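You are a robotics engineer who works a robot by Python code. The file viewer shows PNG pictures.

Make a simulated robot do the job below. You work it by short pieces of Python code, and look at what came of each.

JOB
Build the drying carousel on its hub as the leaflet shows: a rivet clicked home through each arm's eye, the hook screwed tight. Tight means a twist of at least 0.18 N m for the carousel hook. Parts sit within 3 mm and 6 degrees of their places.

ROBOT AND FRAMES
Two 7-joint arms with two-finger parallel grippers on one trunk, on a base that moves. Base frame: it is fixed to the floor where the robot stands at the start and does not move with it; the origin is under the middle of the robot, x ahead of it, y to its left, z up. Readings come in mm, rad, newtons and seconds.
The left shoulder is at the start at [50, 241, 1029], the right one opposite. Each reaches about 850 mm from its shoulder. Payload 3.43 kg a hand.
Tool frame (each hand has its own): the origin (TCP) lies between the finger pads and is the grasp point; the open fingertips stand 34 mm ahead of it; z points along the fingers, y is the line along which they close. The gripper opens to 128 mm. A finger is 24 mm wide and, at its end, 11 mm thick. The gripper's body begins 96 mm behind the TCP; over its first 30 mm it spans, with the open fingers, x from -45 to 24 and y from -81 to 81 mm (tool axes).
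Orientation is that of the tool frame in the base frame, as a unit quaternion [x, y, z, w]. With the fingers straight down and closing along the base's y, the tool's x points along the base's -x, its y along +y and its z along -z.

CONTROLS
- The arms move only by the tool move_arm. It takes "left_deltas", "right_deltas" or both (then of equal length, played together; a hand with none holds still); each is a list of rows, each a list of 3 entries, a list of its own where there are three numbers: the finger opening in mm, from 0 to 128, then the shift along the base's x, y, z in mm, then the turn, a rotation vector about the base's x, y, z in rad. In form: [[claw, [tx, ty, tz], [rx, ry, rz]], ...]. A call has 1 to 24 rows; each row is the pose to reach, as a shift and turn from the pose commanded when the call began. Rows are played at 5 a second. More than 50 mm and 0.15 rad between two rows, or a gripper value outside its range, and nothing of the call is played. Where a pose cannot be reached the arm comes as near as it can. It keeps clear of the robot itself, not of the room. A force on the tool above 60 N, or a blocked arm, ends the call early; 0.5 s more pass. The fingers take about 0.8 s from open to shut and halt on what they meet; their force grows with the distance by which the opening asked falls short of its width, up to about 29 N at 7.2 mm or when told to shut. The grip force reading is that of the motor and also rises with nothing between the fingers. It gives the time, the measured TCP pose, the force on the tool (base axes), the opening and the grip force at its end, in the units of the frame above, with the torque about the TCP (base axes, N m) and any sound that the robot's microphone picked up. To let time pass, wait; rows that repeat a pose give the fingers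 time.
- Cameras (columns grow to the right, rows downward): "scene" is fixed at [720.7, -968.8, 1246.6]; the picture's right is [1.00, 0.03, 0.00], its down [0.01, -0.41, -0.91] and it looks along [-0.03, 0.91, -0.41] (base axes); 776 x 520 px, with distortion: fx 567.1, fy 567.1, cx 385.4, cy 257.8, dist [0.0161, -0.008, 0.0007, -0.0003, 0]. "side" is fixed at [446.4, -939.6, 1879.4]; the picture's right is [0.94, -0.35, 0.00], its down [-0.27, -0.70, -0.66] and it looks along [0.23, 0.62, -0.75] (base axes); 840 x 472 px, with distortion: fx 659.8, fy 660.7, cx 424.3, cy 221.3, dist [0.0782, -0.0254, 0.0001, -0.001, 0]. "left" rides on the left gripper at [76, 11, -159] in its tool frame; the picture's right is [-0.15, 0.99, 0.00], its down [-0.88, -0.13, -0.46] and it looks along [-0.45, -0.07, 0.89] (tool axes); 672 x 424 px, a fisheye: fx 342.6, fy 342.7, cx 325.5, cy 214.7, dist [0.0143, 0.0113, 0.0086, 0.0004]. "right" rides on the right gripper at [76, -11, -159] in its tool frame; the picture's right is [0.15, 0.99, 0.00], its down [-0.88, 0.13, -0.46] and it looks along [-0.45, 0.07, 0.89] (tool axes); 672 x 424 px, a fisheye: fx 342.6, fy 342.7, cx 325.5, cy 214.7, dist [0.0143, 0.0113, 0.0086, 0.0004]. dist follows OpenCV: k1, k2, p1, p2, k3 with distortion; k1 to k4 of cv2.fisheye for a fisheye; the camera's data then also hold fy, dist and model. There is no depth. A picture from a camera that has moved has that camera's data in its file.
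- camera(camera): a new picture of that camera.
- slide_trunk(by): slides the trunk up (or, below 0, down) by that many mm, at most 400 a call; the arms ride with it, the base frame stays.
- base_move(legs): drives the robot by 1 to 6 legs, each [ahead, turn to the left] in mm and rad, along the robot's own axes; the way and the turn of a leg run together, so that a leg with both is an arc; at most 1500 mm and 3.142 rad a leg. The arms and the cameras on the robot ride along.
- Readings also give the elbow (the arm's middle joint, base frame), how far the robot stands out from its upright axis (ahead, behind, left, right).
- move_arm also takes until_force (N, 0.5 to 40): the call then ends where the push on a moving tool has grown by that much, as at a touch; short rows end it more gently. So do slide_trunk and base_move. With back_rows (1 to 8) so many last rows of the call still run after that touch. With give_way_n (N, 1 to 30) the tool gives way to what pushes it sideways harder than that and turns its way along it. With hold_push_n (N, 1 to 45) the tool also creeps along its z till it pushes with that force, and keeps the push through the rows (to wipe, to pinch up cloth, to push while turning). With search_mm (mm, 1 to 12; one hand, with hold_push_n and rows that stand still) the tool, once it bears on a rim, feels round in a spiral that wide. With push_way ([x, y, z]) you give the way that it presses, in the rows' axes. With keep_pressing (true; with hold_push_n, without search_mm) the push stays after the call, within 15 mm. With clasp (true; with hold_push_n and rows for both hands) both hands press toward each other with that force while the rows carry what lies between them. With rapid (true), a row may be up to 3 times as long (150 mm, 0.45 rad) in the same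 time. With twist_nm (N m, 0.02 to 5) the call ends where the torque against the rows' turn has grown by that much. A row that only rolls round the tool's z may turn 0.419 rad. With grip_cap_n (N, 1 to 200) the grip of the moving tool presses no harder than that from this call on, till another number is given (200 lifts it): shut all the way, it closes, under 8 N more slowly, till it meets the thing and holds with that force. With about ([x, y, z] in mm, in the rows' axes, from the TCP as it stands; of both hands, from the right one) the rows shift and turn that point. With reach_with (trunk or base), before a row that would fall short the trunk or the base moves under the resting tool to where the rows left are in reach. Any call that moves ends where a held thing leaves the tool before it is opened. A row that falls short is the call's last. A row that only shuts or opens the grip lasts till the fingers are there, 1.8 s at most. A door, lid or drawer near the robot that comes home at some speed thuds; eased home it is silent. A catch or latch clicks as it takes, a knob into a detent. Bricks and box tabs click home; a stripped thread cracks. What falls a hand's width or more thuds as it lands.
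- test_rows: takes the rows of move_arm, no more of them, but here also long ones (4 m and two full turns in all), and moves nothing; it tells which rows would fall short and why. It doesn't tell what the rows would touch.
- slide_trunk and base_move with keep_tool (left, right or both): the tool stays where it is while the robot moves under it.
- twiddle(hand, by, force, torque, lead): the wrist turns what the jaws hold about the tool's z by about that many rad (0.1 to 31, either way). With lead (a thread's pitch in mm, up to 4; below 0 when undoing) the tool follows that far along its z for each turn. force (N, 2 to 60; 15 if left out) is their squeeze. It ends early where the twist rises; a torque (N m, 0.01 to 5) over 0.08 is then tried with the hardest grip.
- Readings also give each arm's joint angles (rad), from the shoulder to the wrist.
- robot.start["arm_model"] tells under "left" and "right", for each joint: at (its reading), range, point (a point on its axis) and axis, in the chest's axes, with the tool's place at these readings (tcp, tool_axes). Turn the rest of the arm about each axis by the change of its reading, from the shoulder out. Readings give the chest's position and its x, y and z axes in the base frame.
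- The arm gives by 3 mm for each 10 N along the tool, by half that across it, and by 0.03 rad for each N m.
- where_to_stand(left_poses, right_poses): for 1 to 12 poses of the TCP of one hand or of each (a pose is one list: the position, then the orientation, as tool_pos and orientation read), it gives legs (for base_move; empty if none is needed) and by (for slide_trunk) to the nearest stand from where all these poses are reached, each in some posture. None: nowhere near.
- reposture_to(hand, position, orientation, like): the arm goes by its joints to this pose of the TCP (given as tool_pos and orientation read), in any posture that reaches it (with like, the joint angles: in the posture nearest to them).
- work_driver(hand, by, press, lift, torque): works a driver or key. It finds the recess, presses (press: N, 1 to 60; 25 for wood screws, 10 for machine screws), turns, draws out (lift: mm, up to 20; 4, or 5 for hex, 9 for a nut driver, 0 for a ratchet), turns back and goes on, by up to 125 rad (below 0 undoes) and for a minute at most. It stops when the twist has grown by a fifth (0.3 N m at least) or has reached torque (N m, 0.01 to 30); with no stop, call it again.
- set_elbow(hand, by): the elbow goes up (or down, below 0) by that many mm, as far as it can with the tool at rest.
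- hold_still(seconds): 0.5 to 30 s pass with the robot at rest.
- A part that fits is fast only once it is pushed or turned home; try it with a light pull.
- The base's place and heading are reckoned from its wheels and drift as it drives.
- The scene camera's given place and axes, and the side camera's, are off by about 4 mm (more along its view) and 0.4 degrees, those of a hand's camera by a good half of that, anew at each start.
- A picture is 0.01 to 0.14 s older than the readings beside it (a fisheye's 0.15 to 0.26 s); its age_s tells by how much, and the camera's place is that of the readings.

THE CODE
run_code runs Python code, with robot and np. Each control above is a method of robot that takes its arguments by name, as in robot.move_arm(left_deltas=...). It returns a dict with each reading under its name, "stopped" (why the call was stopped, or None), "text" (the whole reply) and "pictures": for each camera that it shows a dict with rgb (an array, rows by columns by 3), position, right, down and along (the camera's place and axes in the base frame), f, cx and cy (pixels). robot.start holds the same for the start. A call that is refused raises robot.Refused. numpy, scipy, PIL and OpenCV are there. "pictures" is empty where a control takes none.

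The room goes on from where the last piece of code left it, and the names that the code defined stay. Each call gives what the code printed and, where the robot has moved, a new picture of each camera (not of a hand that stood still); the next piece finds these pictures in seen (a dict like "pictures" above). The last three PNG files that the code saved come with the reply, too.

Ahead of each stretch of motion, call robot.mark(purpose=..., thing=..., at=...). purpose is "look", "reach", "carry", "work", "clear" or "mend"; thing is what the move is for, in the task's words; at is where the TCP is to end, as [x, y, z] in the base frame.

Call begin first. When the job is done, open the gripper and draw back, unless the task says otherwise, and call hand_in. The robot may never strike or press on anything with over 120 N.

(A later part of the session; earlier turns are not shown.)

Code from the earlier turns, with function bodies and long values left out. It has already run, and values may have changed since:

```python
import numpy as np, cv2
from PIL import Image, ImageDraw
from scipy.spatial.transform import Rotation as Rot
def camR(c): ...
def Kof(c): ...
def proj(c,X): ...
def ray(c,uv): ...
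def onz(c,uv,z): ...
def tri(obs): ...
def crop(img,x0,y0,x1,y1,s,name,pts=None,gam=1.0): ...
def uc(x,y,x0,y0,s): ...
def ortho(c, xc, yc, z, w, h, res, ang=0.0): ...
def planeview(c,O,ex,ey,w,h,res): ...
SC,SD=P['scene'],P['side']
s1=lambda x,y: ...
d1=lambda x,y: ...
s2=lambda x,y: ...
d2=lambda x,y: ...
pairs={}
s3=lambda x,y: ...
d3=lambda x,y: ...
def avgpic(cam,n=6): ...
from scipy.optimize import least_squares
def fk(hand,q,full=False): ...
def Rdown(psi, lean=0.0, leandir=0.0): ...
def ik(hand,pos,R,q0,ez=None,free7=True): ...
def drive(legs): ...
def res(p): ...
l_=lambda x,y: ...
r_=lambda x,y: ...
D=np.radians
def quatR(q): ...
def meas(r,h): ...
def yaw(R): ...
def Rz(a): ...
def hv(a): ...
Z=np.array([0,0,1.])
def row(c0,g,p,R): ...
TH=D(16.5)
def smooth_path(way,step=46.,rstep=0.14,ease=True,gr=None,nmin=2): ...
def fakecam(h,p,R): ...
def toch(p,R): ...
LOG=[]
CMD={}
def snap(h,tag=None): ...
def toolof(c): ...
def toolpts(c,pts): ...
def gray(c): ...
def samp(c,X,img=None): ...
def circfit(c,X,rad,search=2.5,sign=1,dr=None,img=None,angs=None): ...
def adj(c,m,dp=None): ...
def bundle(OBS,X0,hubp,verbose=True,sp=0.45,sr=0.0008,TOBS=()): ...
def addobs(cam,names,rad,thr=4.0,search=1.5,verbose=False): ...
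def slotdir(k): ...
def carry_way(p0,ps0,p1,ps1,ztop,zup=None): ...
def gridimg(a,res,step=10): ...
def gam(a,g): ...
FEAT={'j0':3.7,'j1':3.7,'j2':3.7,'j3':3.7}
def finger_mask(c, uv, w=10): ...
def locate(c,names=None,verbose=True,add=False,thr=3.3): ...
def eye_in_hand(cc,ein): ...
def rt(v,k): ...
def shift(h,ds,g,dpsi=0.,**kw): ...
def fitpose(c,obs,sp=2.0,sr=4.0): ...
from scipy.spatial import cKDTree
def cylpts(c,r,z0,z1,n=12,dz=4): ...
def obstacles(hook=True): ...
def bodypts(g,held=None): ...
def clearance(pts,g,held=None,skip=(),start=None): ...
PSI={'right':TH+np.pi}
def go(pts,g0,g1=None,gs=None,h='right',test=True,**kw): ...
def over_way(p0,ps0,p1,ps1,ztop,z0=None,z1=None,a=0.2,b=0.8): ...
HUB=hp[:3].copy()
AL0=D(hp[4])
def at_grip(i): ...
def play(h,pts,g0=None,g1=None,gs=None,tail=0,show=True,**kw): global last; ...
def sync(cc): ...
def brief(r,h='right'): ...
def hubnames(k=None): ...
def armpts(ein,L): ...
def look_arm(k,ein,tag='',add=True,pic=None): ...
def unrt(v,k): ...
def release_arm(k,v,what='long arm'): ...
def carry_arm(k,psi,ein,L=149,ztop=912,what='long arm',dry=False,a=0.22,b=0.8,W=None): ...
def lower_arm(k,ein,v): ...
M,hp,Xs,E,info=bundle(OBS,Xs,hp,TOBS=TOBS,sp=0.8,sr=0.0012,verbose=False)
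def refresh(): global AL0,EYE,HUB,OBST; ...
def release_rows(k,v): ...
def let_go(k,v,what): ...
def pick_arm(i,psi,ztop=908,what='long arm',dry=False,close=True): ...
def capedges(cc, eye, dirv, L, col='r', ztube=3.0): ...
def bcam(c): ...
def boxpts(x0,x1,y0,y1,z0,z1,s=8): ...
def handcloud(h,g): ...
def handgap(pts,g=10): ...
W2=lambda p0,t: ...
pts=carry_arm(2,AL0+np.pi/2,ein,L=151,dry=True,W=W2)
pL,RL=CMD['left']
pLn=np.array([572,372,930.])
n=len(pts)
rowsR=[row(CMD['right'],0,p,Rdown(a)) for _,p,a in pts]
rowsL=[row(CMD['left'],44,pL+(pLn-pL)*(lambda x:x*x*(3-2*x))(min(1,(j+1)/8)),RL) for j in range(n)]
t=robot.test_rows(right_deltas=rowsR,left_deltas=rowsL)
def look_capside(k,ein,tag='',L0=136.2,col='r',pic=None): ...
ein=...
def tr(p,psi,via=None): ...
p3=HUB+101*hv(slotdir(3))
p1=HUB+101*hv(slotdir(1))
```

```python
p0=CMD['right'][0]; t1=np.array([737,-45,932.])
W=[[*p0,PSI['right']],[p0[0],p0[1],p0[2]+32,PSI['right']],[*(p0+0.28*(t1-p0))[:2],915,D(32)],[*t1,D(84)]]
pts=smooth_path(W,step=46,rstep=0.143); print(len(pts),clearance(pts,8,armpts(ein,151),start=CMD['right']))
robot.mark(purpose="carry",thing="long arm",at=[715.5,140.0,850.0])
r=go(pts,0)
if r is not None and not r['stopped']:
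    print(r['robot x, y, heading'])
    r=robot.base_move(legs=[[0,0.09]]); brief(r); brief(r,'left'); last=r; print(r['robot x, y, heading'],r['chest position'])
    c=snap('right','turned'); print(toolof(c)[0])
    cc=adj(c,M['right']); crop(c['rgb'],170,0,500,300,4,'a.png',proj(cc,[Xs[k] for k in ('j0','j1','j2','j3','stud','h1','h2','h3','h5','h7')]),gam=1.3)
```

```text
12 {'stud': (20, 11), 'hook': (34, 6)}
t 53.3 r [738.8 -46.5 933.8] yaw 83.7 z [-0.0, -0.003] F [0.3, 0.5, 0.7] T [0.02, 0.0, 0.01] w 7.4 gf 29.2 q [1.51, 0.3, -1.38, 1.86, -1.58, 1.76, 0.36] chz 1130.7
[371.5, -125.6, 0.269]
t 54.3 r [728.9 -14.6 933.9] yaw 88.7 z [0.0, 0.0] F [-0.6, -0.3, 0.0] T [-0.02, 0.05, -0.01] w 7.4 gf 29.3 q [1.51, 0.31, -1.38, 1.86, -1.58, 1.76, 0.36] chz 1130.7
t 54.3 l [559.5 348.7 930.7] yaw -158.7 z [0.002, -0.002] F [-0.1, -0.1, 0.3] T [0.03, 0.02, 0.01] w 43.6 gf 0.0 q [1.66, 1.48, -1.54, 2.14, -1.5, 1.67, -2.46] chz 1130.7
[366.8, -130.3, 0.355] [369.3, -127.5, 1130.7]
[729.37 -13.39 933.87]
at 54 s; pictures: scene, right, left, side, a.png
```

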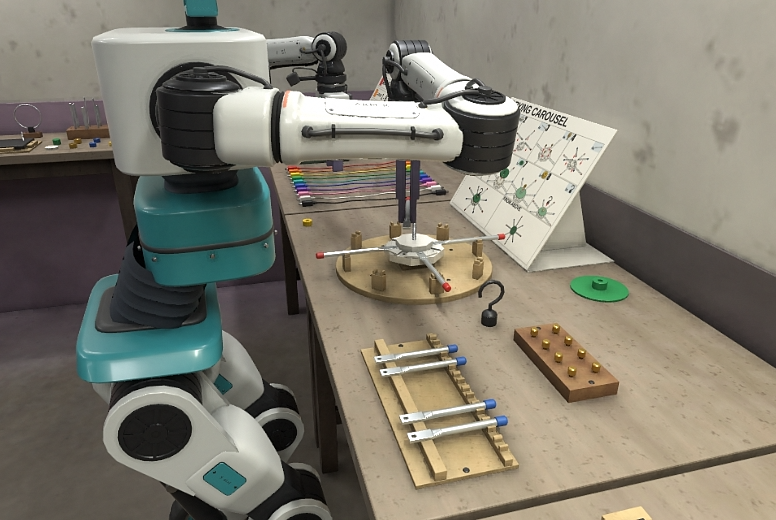

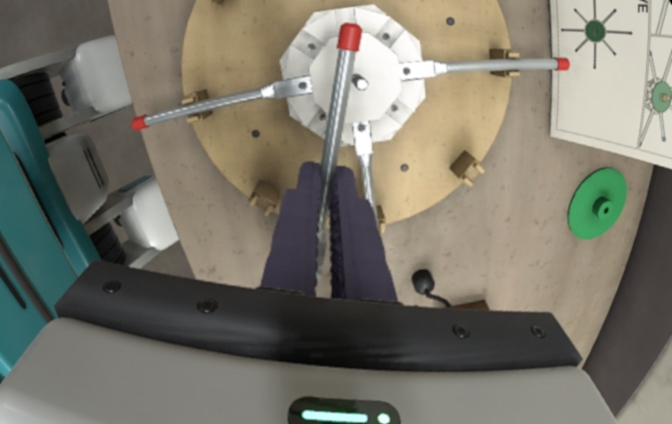

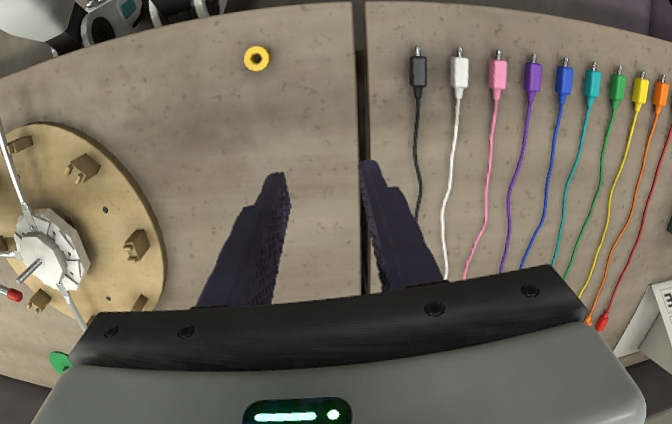

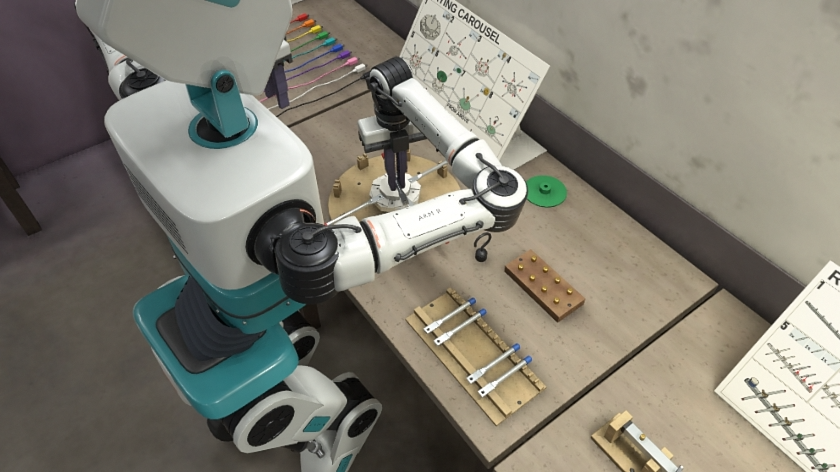

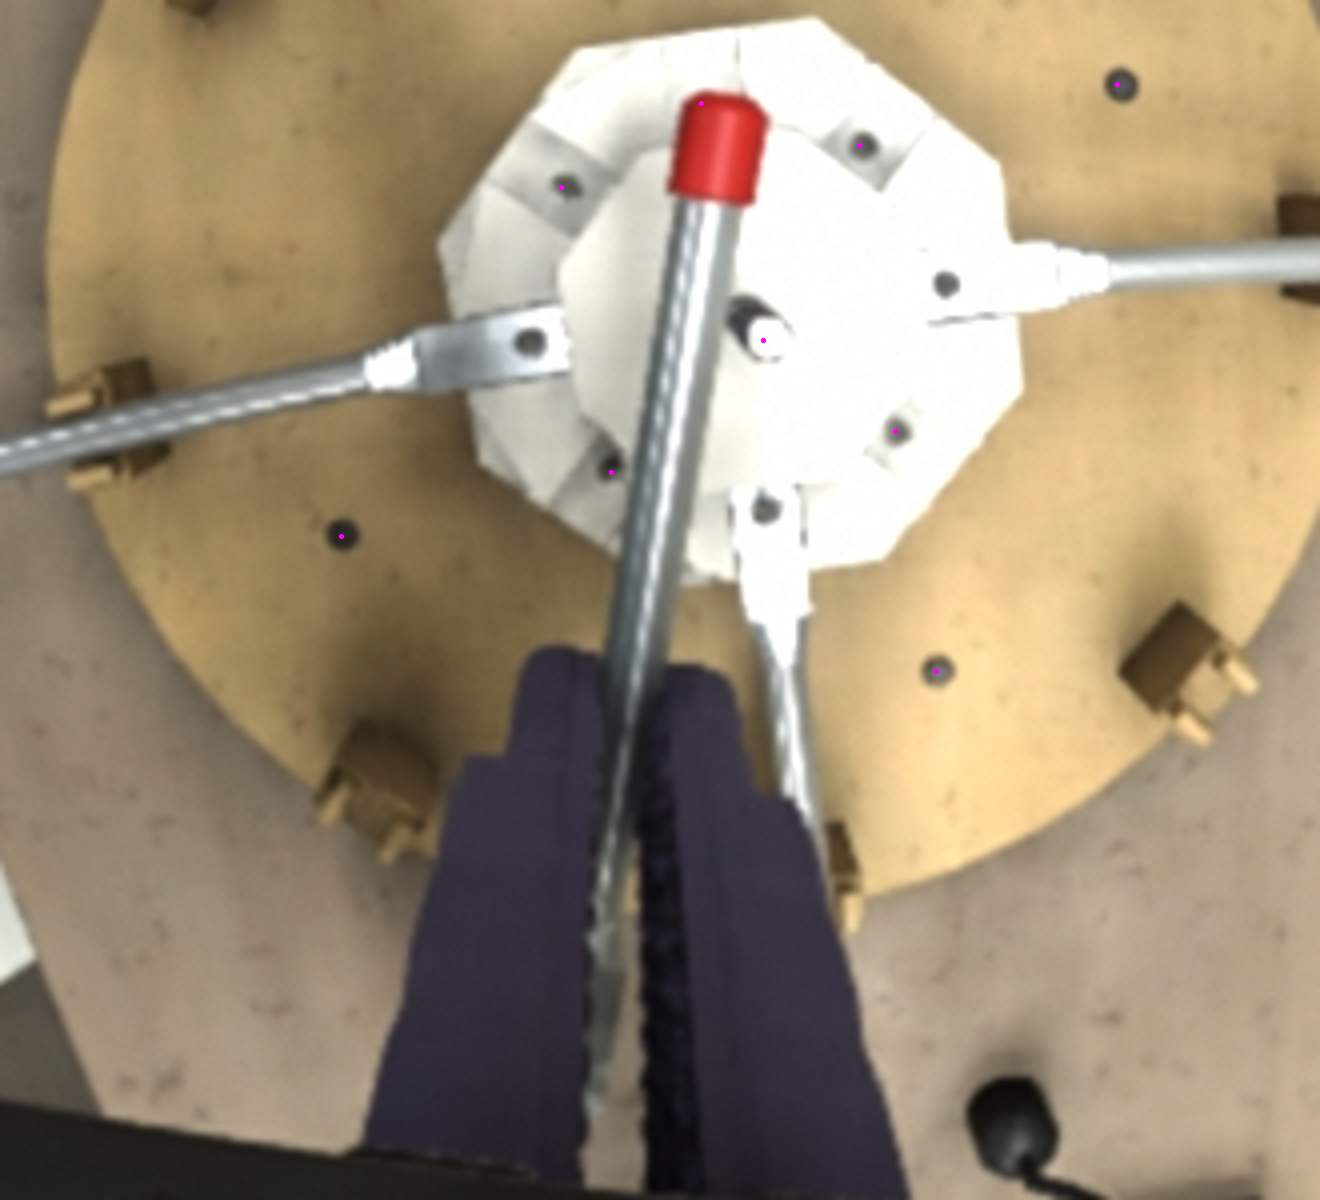

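```python
cc=locate(c,hubnames(2),add=True); 
yv=yaw(cc['tR']); CMD['right']=(cc['tp'].copy(),Rdown(yv)); PSI['right']=yv
cl=snap('left','park2'); CMD['left']=toolof(cl)
W2=lambda p0,t:[[*p0,PSI['right']],[*(p0+0.75*(t-p0))[:2],927,D(103)],[t[0],t[1],t[2]+22,AL0+np.pi/2],[*t,AL0+np.pi/2]]
pts=carry_arm(2,AL0+np.pi/2,ein,L=151,dry=True,W=W2); print(handgap(pts))
r=carry_arm(2,AL0+np.pi/2,ein,L=151,W=W2)
if r is not None:
    ein,v,cc=look_capside(2,ein,'hover')
    crop(LOG[-1]['rgb'],170,0,500,310,3,'a.png',proj(cc,[Xs[k] for k in ('j0','j1','j2','j3','stud','h1','h2','h3')]),gam=1.3)
    cl=snap('left','park2'); crop(cl['rgb'],0,130,200,330,5,'b.png',gam=1.3)
```

```text
locate dp [-0.47 -0.26  0.15 -0.1   0.07  2.32] tp [728.89 -13.65 934.02] yaw 88.77 j0:0.4 j1:0.1 j2:0.3 h1:0.3 h3:0.5 h5:1.1 h7:0.4
7 {'stud': (13, 3), 'boss': (4, 6), 'hubrim': (10, 6), 'posts': (4, 6)}
(55, 4)
7 {'stud': (13, 3), 'boss': (4, 6), 'hubrim': (10, 6), 'posts': (4, 6)}
t 56.1 r [717.8 139.5 864.4] yaw 106.4 z [0.003, 0.0] F [-0.5, 0.4, -0.2] T [-0.02, 0.0, -0.02] w 7.4 gf 28.6 q [1.48, -0.19, -1.56, 1.22, -1.67, 1.57, -0.1] chz 1131.0
locate dp [-1.58  0.37 -0.24  0.03  0.06 -0.09] tp [716.4  141.26 865.09] yaw 106.43 j0:0.1 j3:0.1
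in hand [-57.45   0.    24.3 ] eye-hole (radial,across,up) [ 1.49 -0.63 18.41] yaw err 0.04
at 56 s; pictures: scene, right, side, a.png, b.png
```

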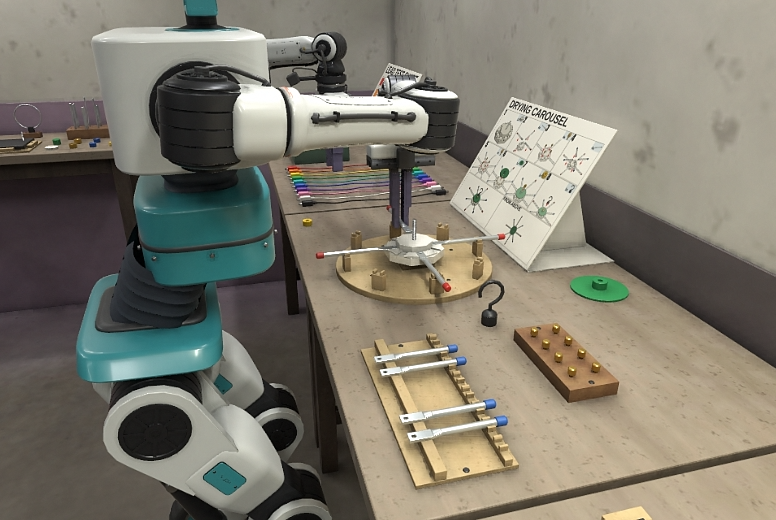

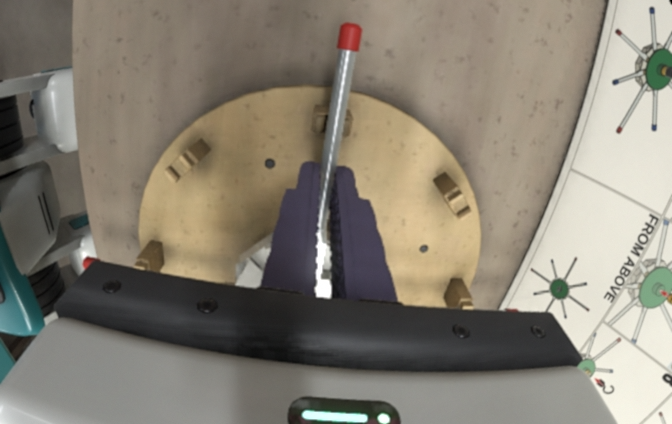

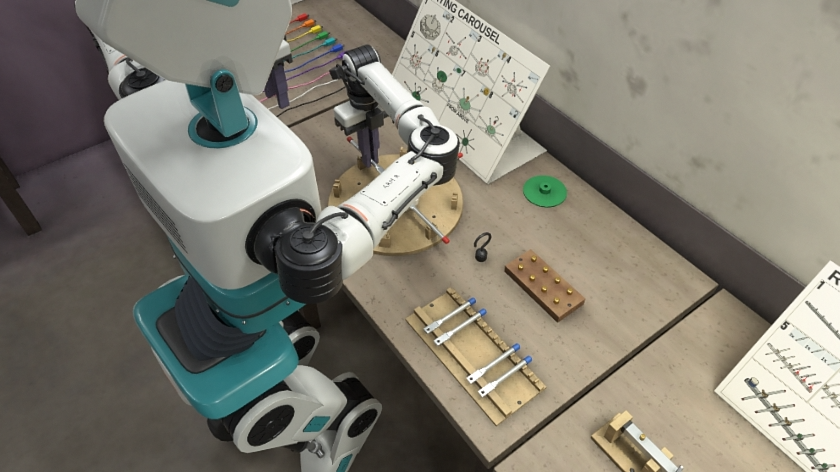

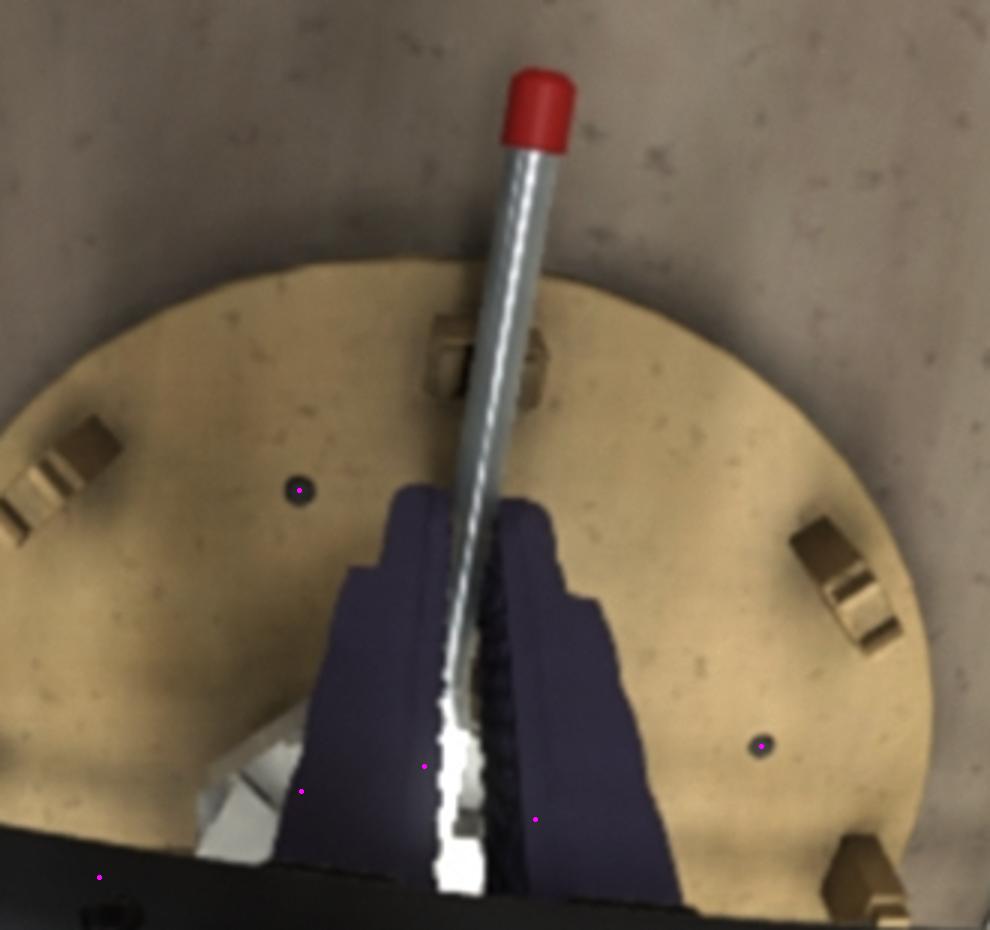

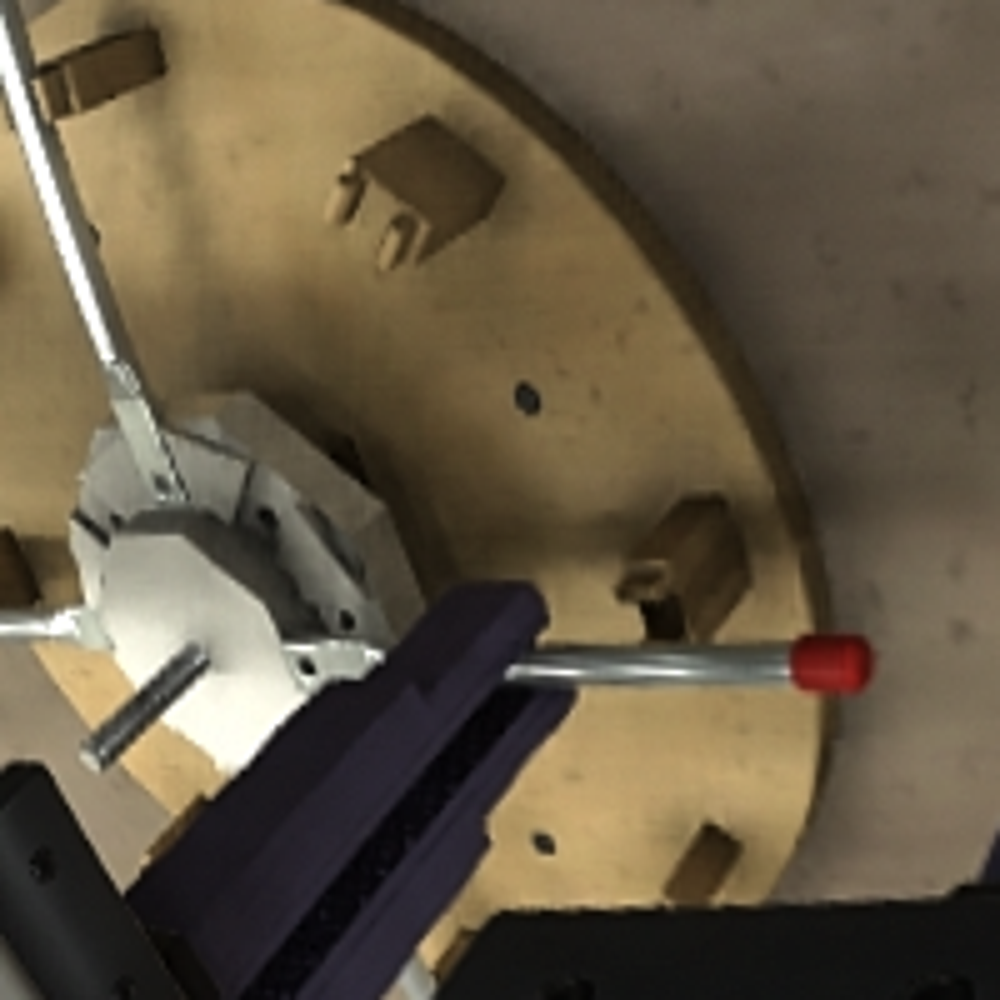

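```python
def lower_capside(k,ein,v,L0=136.2,col='r'):
    d=unrt(np.array([0.9,0,9.0])-v,k)
    r=shift('right',[d*[0.9,0.9,0.5],d*[1,1,0.93],d],0,show=False)
    ein,v,cc=look_capside(k,ein,'low',L0,col)
    d=unrt(np.array([0.3-v[0],-v[1],0]),k); dz=v[2]-1.0
    r=shift('right',[d+[0,0,-dz*f] for f in (0.25,0.5,0.75,1.0)],0,until_force=2.5)
    ein,v,cc=look_capside(k,ein,'down',L0,col)
    cl=snap('left','watch%d'%k); crop(cl['rgb'],10,200,120,300,9,'b.png',gam=1.2)
    return ein,v,cc
ein,v,cc=lower_capside(2,ein,v)
```

```text
locate dp [ 0.87 -0.3   2.11 -0.06 -0.18 -0.02] tp [715.4  140.71 857.97] yaw 106.37 j0:0.5 j3:0.1
in hand [-57.45   0.    24.3 ] eye-hole (radial,across,up) [ 1.23  0.57 11.33] yaw err 0.11
t 58.0 r [717.6 140.5 853.1] yaw 106.4 z [0.002, -0.001] F [0.4, 1.1, 1.1] T [-0.01, 0.02, 0.0] w 7.4 gf 29.2 q [1.46, -0.19, -1.58, 1.21, -1.68, 1.55, -0.1] chz 1131.0
   >> stopped in row 3 (right hand): the force on the tool changed by as much as was asked; the commanded pose now lies on the row's line, as far along as the tool got
locate dp [ 0.29  0.82 -0.27  0.05  0.    0.06] tp [716.48 141.17 852.9 ] yaw 106.33 j0:0.1 j3:0.0
in hand [-57.4   0.   24.3] eye-hole (radial,across,up) [ 1.41 -0.59  6.25] yaw err 0.14
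at 58 s; pictures: scene, right, side, b.png
```

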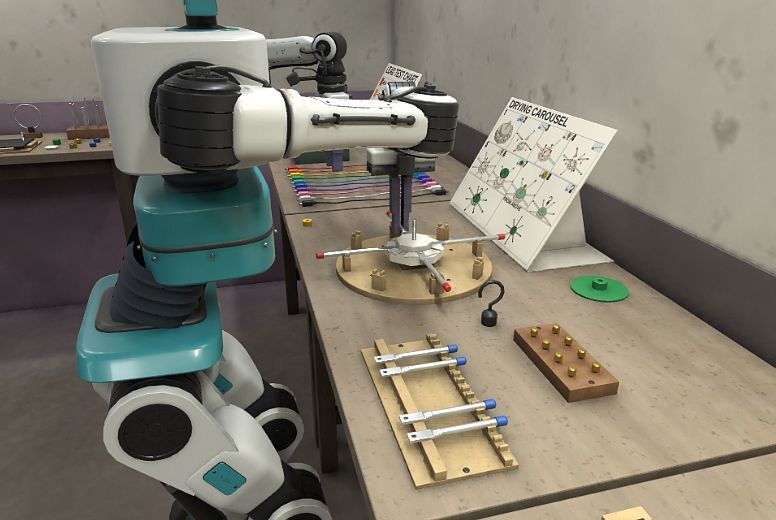

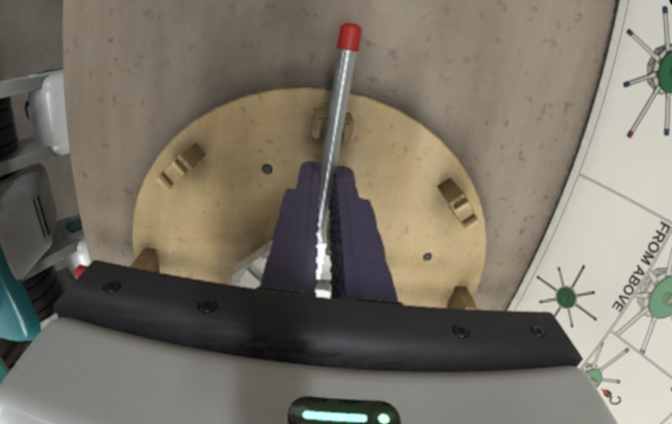

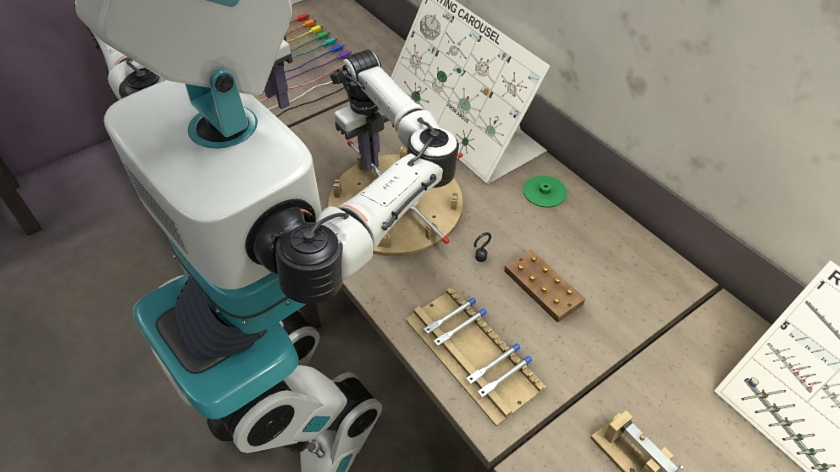

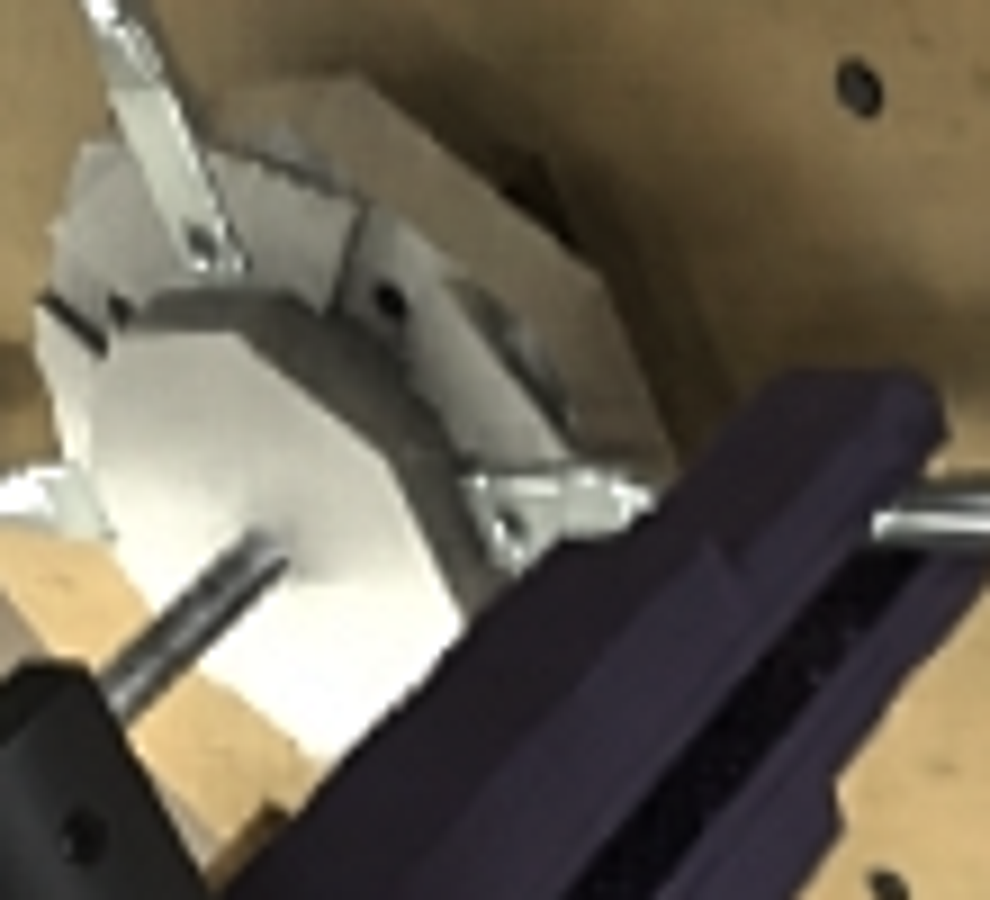

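```python
d=unrt(np.array([-1.0,0.7,0]),2)
r=shift('right',[d,d+[0,0,-1.5],d+[0,0,-3],d+[0,0,-4.5]],0,until_force=2.5)
ein,v,cc=look_capside(2,ein,'down')
cl=snap('left','watch2'); crop(cl['rgb'],10,200,120,300,9,'b.png',gam=1.2)
```

```text
t 59.5 r [714.9 138.7 850. ] yaw 106.4 z [0.003, 0.0] F [0.4, -1.2, 0.0] T [0.05, 0.0, -0.03] w 7.4 gf 28.9 q [1.46, -0.18, -1.58, 1.22, -1.68, 1.54, -0.1] chz 1131.0
   >> stopped in row 4 (right hand): the force on the tool changed by as much as was asked; the commanded pose now lies on the row's line, as far along as the tool got
locate dp [ 0.69 -0.01  0.01  0.   -0.02  0.07] tp [716.32 140.07 850.48] yaw 106.34 j0:0.1 j3:0.1
in hand [-57.45   0.    24.3 ] eye-hole (radial,across,up) [ 0.39 -0.13  3.75] yaw err 0.13
at 59 s; pictures: scene, side, b.png
```

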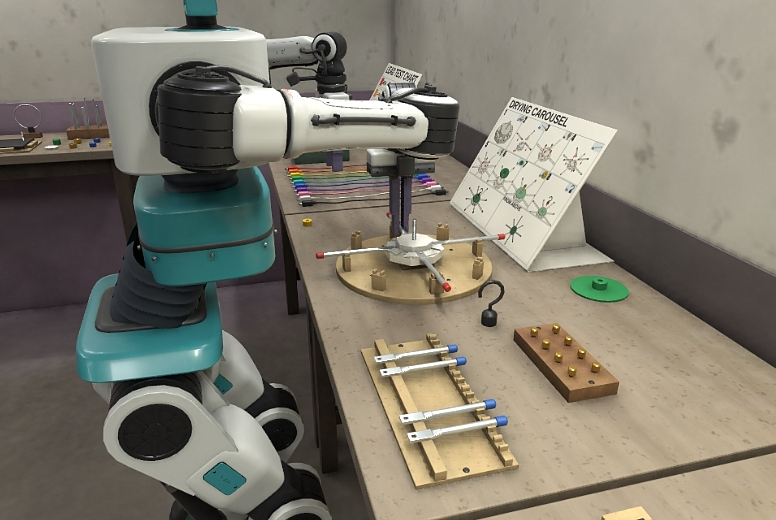

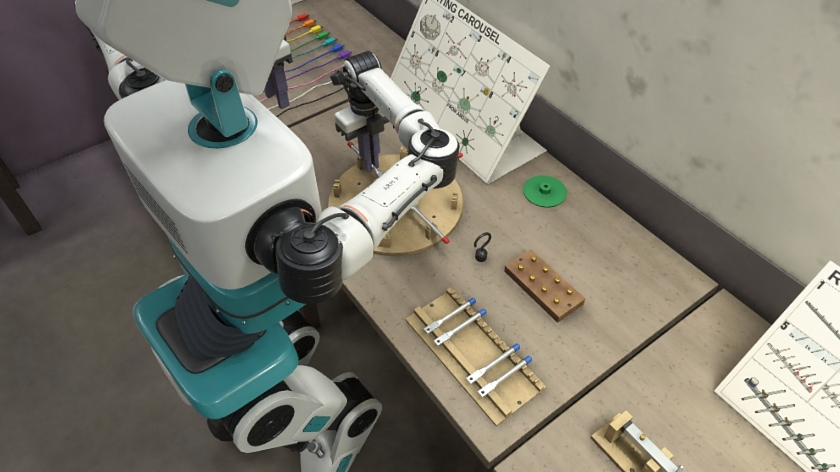

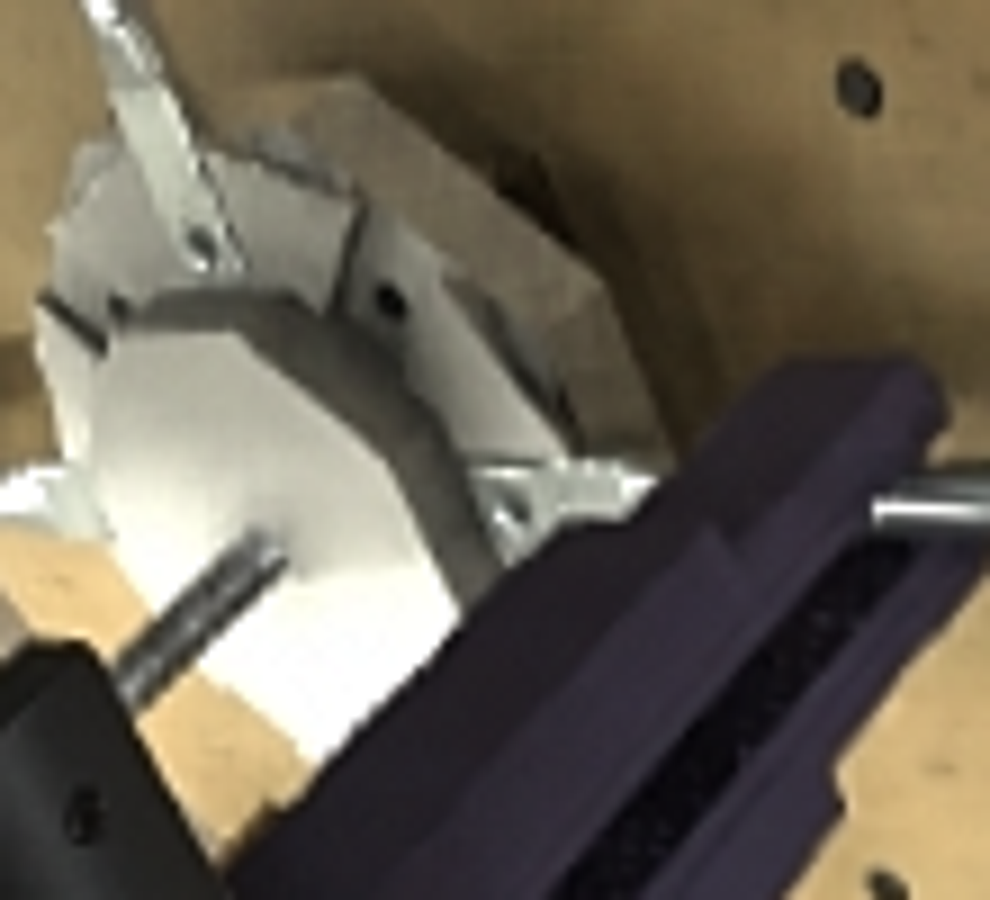

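```python
r=let_go(2,v,'long arm')
cl=snap('left','rel2'); crop(cl['rgb'],10,200,120,300,8,'b.png',gam=1.2)
RIV=[Xs['riv%d'%i].copy() for i in range(8)]
psi=TH+np.pi/2
XO=6.5
g=RIV[0]-XO*hv(psi); g[2]=838.
p0=CMD['right'][0]; t=g+[0,0,22]
W=[[*p0,PSI['right']],[p0[0]+4,p0[1],900,PSI['right']],[*(p0+0.16*(t-p0))[:2]+[14,6],930,psi],[*(p0+0.5*(t-p0))[:2],930,psi],[*(p0+0.86*(t-p0))[:2],912,psi],[t[0],t[1],t[2]+14,psi],[*t,psi]]
pts=smooth_path(W); pts[-1]=(1,t+[0,0,0.7],psi); pts.append((1,t,psi))
print(len(pts),clearance(pts,22,start=CMD['right']))
robot.mark(purpose="reach",thing="rivet",at=g.tolist())
r=go(pts,22)
c=snap('right','over riv0'); cr0=c
FEAT['rscr0']=3.7; FEAT['rscr1']=3.7
cc=locate(c,['rscr0','rscr1'])
crop(c['rgb'],230,100,430,300,6,'a.png',proj(cc,RIV))
```

```text
t 60.8 r [717.2 138.3 863.8] yaw 106.4 z [0.003, 0.0] F [-0.2, 0.1, 0.1] T [0.01, -0.01, 0.02] w 21.5 gf 0.0 q [1.48, -0.18, -1.56, 1.23, -1.66, 1.56, -0.09] chz 1131.0
14 {'stud': (17, 3), 'hubrim': (32, 0), 'posts': (14, 0), 'hook': (14, 10), 'block': (12, 13)}
t 64.0 r [ 920.4 -245.   858.9] yaw 106.4 z [0.0, 0.0] F [-0.7, 0.3, 0.4] T [0.02, -0.01, 0.01] w 21.5 gf 0.1 q [1.4, 0.98, -1.46, 1.71, -1.67, 1.55, -0.78] chz 1131.0
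locate dp [-0.42 -1.34  0.08 -0.06  0.02  0.  ] tp [ 919.66 -245.31  860.58] yaw 106.31 rscr0:0.1
at 64 s; pictures: scene, right, side, b.png, a.png
```

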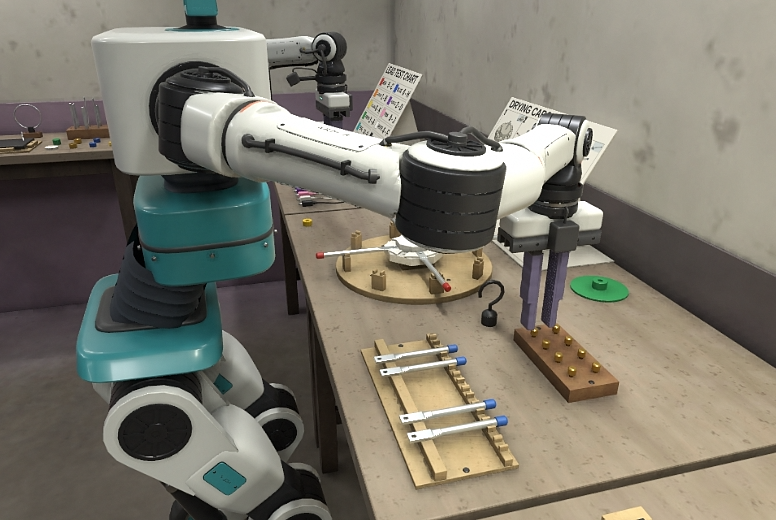

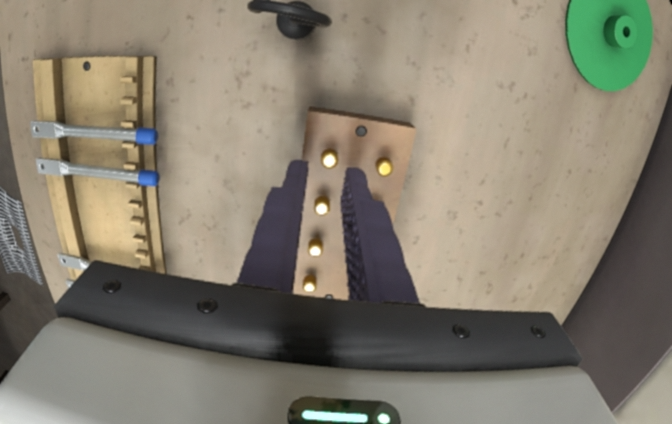

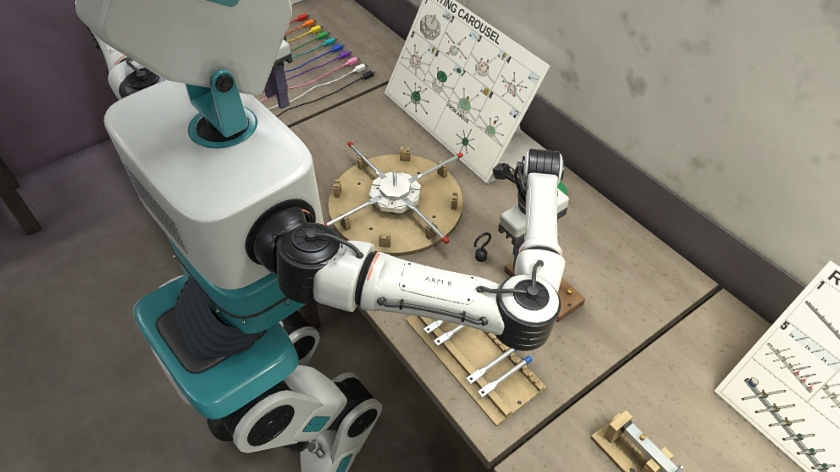

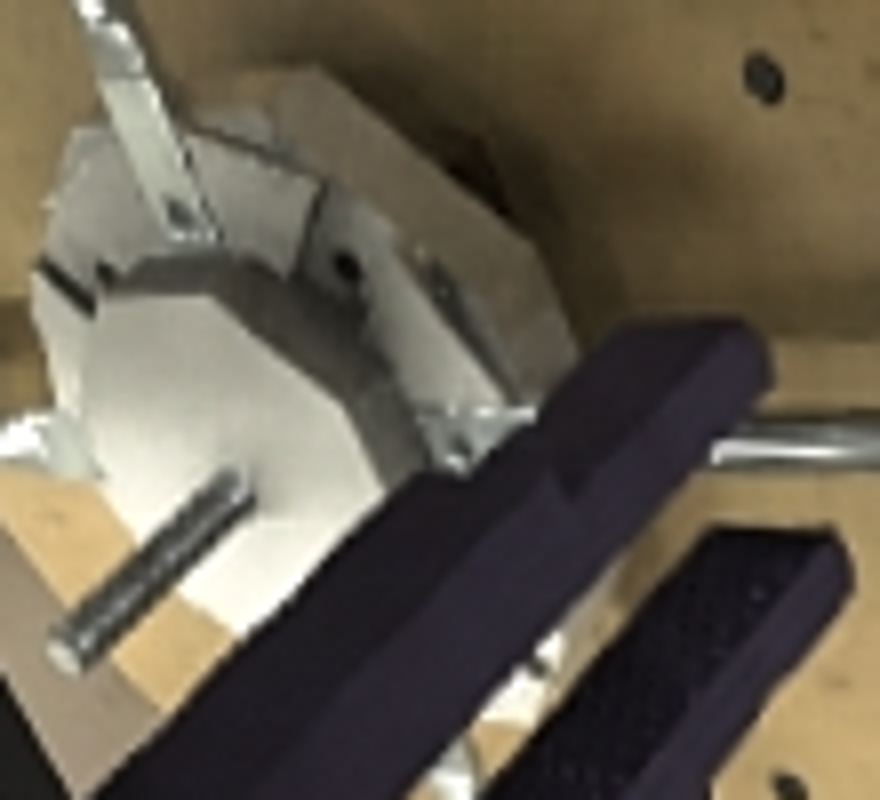

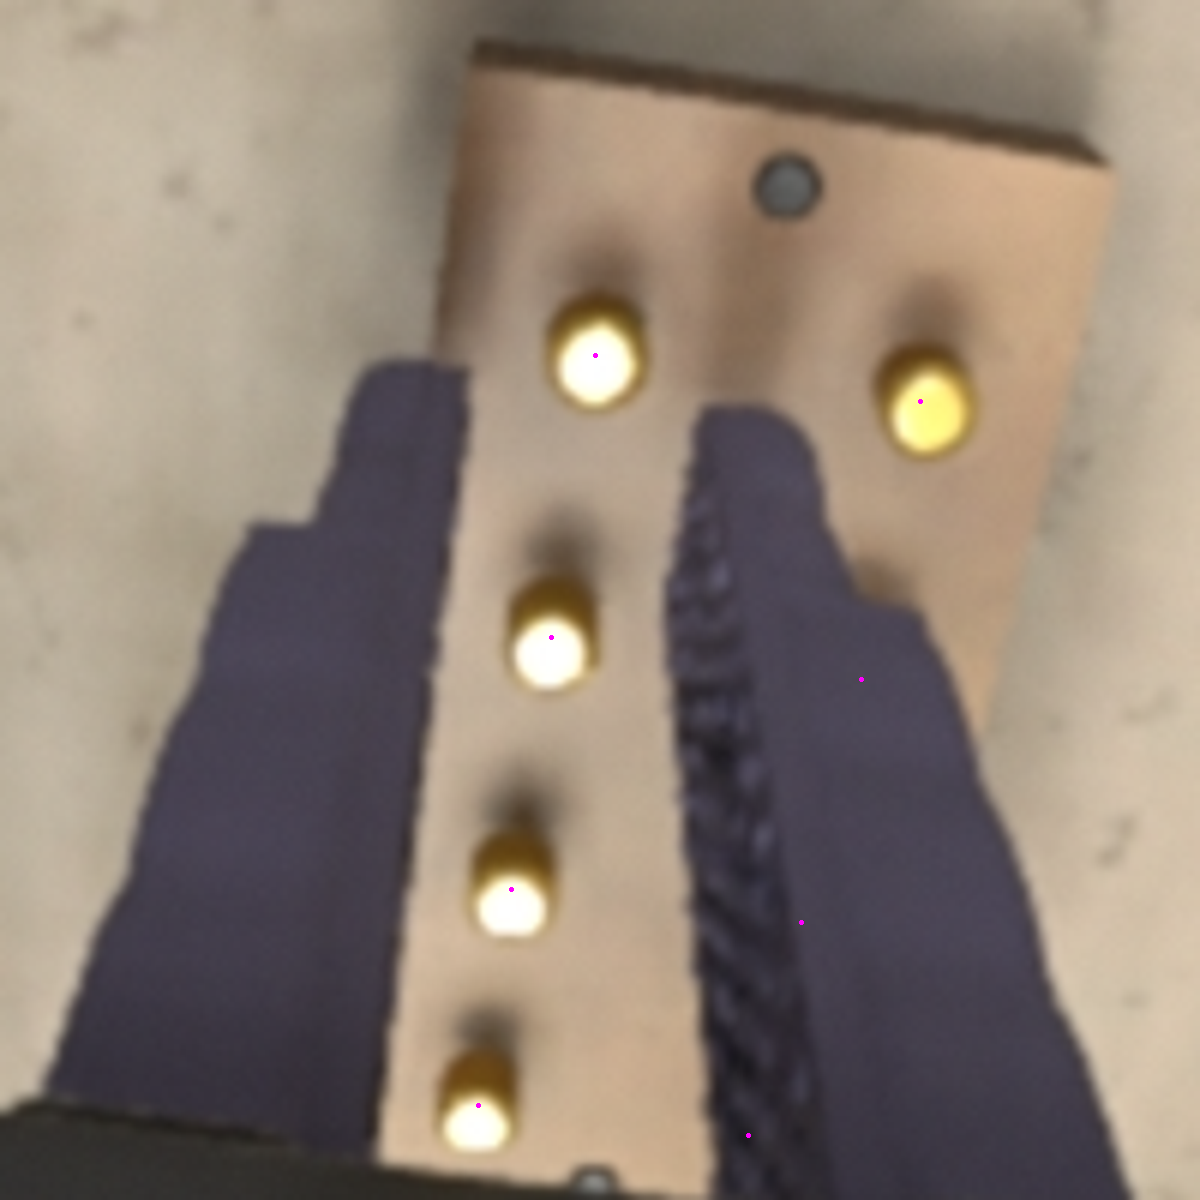

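```python
def fixcam(c0,idx):
    ob=[(k,np.array(pairs[k][idx])) for k in ['eye%d'%i for i in range(8)]+['rscr0','rscr1','ascr1','j0','j1','j2','j3']]+[('stud',np.array(pairs['studtop'][idx]))]
    def mk(x,c=c0):
        A=camR(c0)@Rot.from_rotvec(x[3:]*1e-3).as_matrix().T; d=dict(c); d.update(position=c0['position']+x[:3],right=A[0],down=A[1],along=A[2]); d.pop('g',None); return d
    f=lambda x:np.concatenate([(proj(mk(x),Xs[k])-uv)/0.25 for k,uv in ob]+[x/[5,5,5,7,7,7]])
    s=least_squares(f,np.zeros(6),loss='soft_l1'); print(s.x,np.abs(s.fun[:-6]*0.25).max(),np.sqrt((s.fun[:-6]**2).mean())*0.25)
    return lambda c:mk(s.x,c)
fixS=fixcam(SC,0); fixD=fixcam(SD,1)
SCc,SDc=fixS(SC),fixD(SD)
for k in ['riv%d'%i for i in range(8)]+['cover','coverdisc','ring','studbot','hooktip','hookneck','blockc','blockc2','blockb']:
    X,e=tri([(SCc,pairs[k][0]),(SDc,pairs[k][1])]); print(k,X,np.abs(e).max())
def sideview(c,X,w,h,res):
    v=np.asarray(X)-c['position']; ex_=np.cross(v,Z); ex_/=np.linalg.norm(ex_)
    return planeview(c,X,ex_,-Z,w,h,res)
ims=[np.array(gridimg(sideview(SCc,np.r_[RIV[i][:2],808],24,30,0.06),0.06,5)) for i in (0,2,3)]
Image.fromarray(np.hstack(ims)).save('a.png')
ims=[np.array(gridimg(sideview(cc,np.r_[RIV[i][:2],808],24,40,0.06),0.06,5)) for i in (1,2,3)]
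Image.fromarray(np.hstack(ims)).save('b.png')
for i in range(5):
    C,uv,s=circfit(cc,np.r_[RIV[i][:2],812.5],4.0,search=2,sign=-1,dr=0.6); print(i,C-RIV[i],s)
```

```text
[ 1.27  1.46 -0.39  2.23  1.79 -1.78] 1.062877243435537 0.2675435509354008
[ 7.48  2.33 -0.92  0.65  2.67  7.58] 0.17636806200590627 0.08146689788114017
riv0 [ 919.22 -233.41  804.83] 0.07
riv1 [ 928.83 -266.83  805.32] 0.03
riv2 [ 938.55 -299.69  805.19] 0.13
riv3 [ 947.94 -333.17  805.9 ] 0.27
riv4 [ 953.38 -224.36  805.88] 0.09
riv5 [ 963.03 -257.4   805.78] 0.03
riv6 [ 972.59 -290.41  805.94] 0.1
riv7 [ 982.66 -322.77  805.42] 0.2
cover [1077.87  -38.97  796.46] 0.11
coverdisc [1078.78  -38.13  780.6 ] 0.24
ring [498.85 275.7  790.71] 0.09
studbot [743.72  44.4  838.09] 0.23
hooktip [ 845.56 -168.89  827.75] 0.02
hookneck [ 863.9  -163.59  802.66] 0.24
blockc [ 937.07 -367.13  799.79] 0.17
blockc2 [1005.31 -346.06  799.27] 0.11
blockb [ 939.66 -363.8   778.37] 0.26
0 [-0.17  0.44  4.79] 6.775744471896697
1 [-0.21  0.31  4.8 ] 6.386322567638757
2 [-0.03  0.51  4.82] 5.683506407463095
3 [-0.34  0.43  4.83] 5.180291834754232
4 [-0.1   0.25  4.82] 5.580524586642337
at 64 s; pictures: a.png, b.png
```

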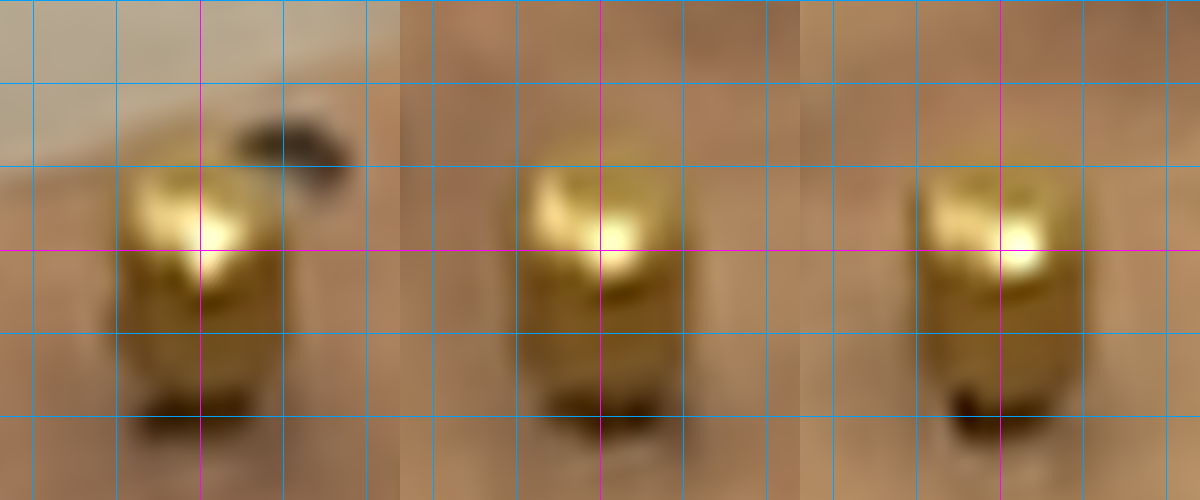

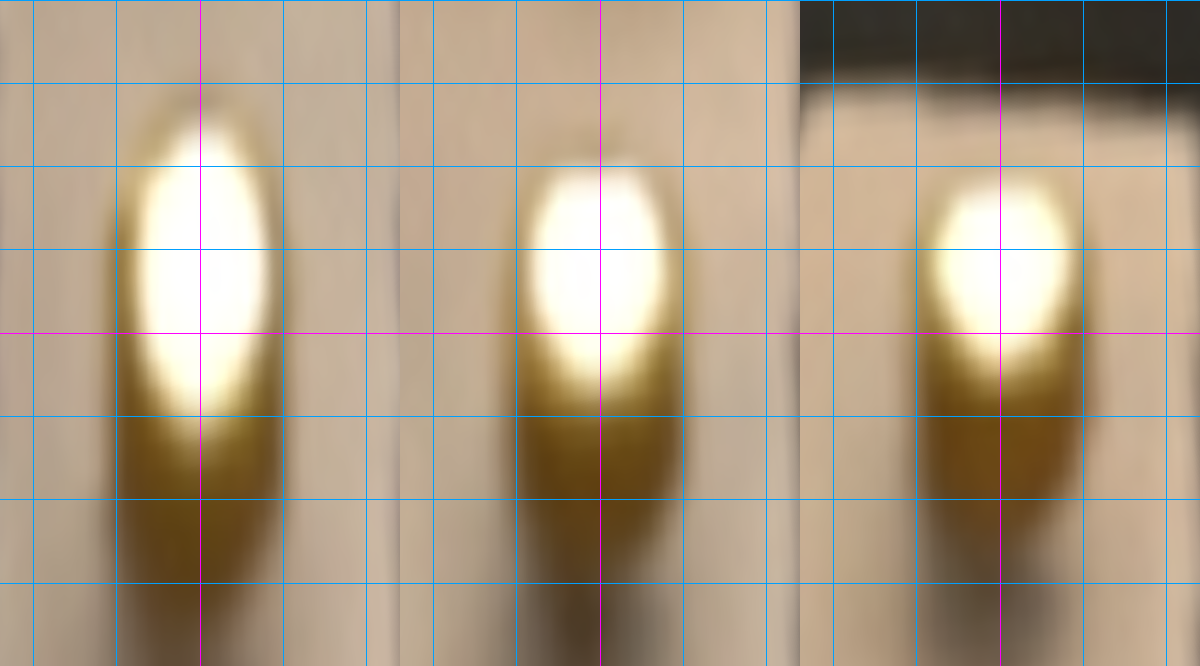

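```python
for i in range(8): Xs['rt%d'%i]=np.r_[RIV[i][:2]+[-0.17,0.4],812.4]
C,uv,s=circfit(cc,Xs['rt0'],4.0,search=2,sign=-1,dr=0.6); print(cc['tR'].T@(C-cc['tp']))
sync(cc)
g=C-XO*hv(psi); g[2]=cc['tp'][2]-22.6
d=g-cc['tp']; print(d)
r=shift('right',[d*[1,1,0.45],d*[1,1,0.87],d,d],[20,20,20,0])
c=snap('right','grip riv0'); cc=locate(c,['rscr0'])
for i in (1,2,4):
    C,uv,s=circfit(cc,Xs['rt%d'%i],4.0,search=2,sign=-1,dr=0.6); print(i,C-Xs['rt%d'%i],s)
C,uv,s=circfit(cc,Xs['rt0'],4.0,search=2,sign=-1,dr=0.6); print(C-Xs['rt0'],cc['tR'].T@(C-cc['tp']),s)
crop(c['rgb'],280,110,400,230,8,'a.png',proj(cc,[Xs['rt%d'%i] for i in range(8)]))
sc=fixS(robot.camera(camera='scene')['pictures']['scene']); crop(sc['rgb'],505,295,585,365,10,'b.png')
```

```text
[ 9.63  1.52 48.19]
[  0.56   3.49 -22.6 ]
t 65.4 r [ 921.3 -240.5  836.2] yaw 106.6 z [-0.0, 0.003] F [-0.4, 1.0, 0.0] T [0.04, 0.03, -0.03] w 9.5 gf 28.8 q [1.36, 0.96, -1.48, 1.69, -1.7, 1.51, -0.78] chz 1131.0
locate dp [ 0.84 -0.35  0.23 -0.01 -0.03 -0.02] tp [ 920.42 -240.14  836.77] yaw 106.41 rscr0:0.1
1 [0.1 0.5 0. ] 4.207236605430739
2 [0.31 0.93 0.  ] 2.0591046461677136
4 [-0.05  0.19  0.  ] 5.748708258686456
[0.83 0.02 0.  ] [ 4.68  0.1  24.38] 7.21895390921483
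at 65 s; pictures: scene, right, side, a.png, b.png
```

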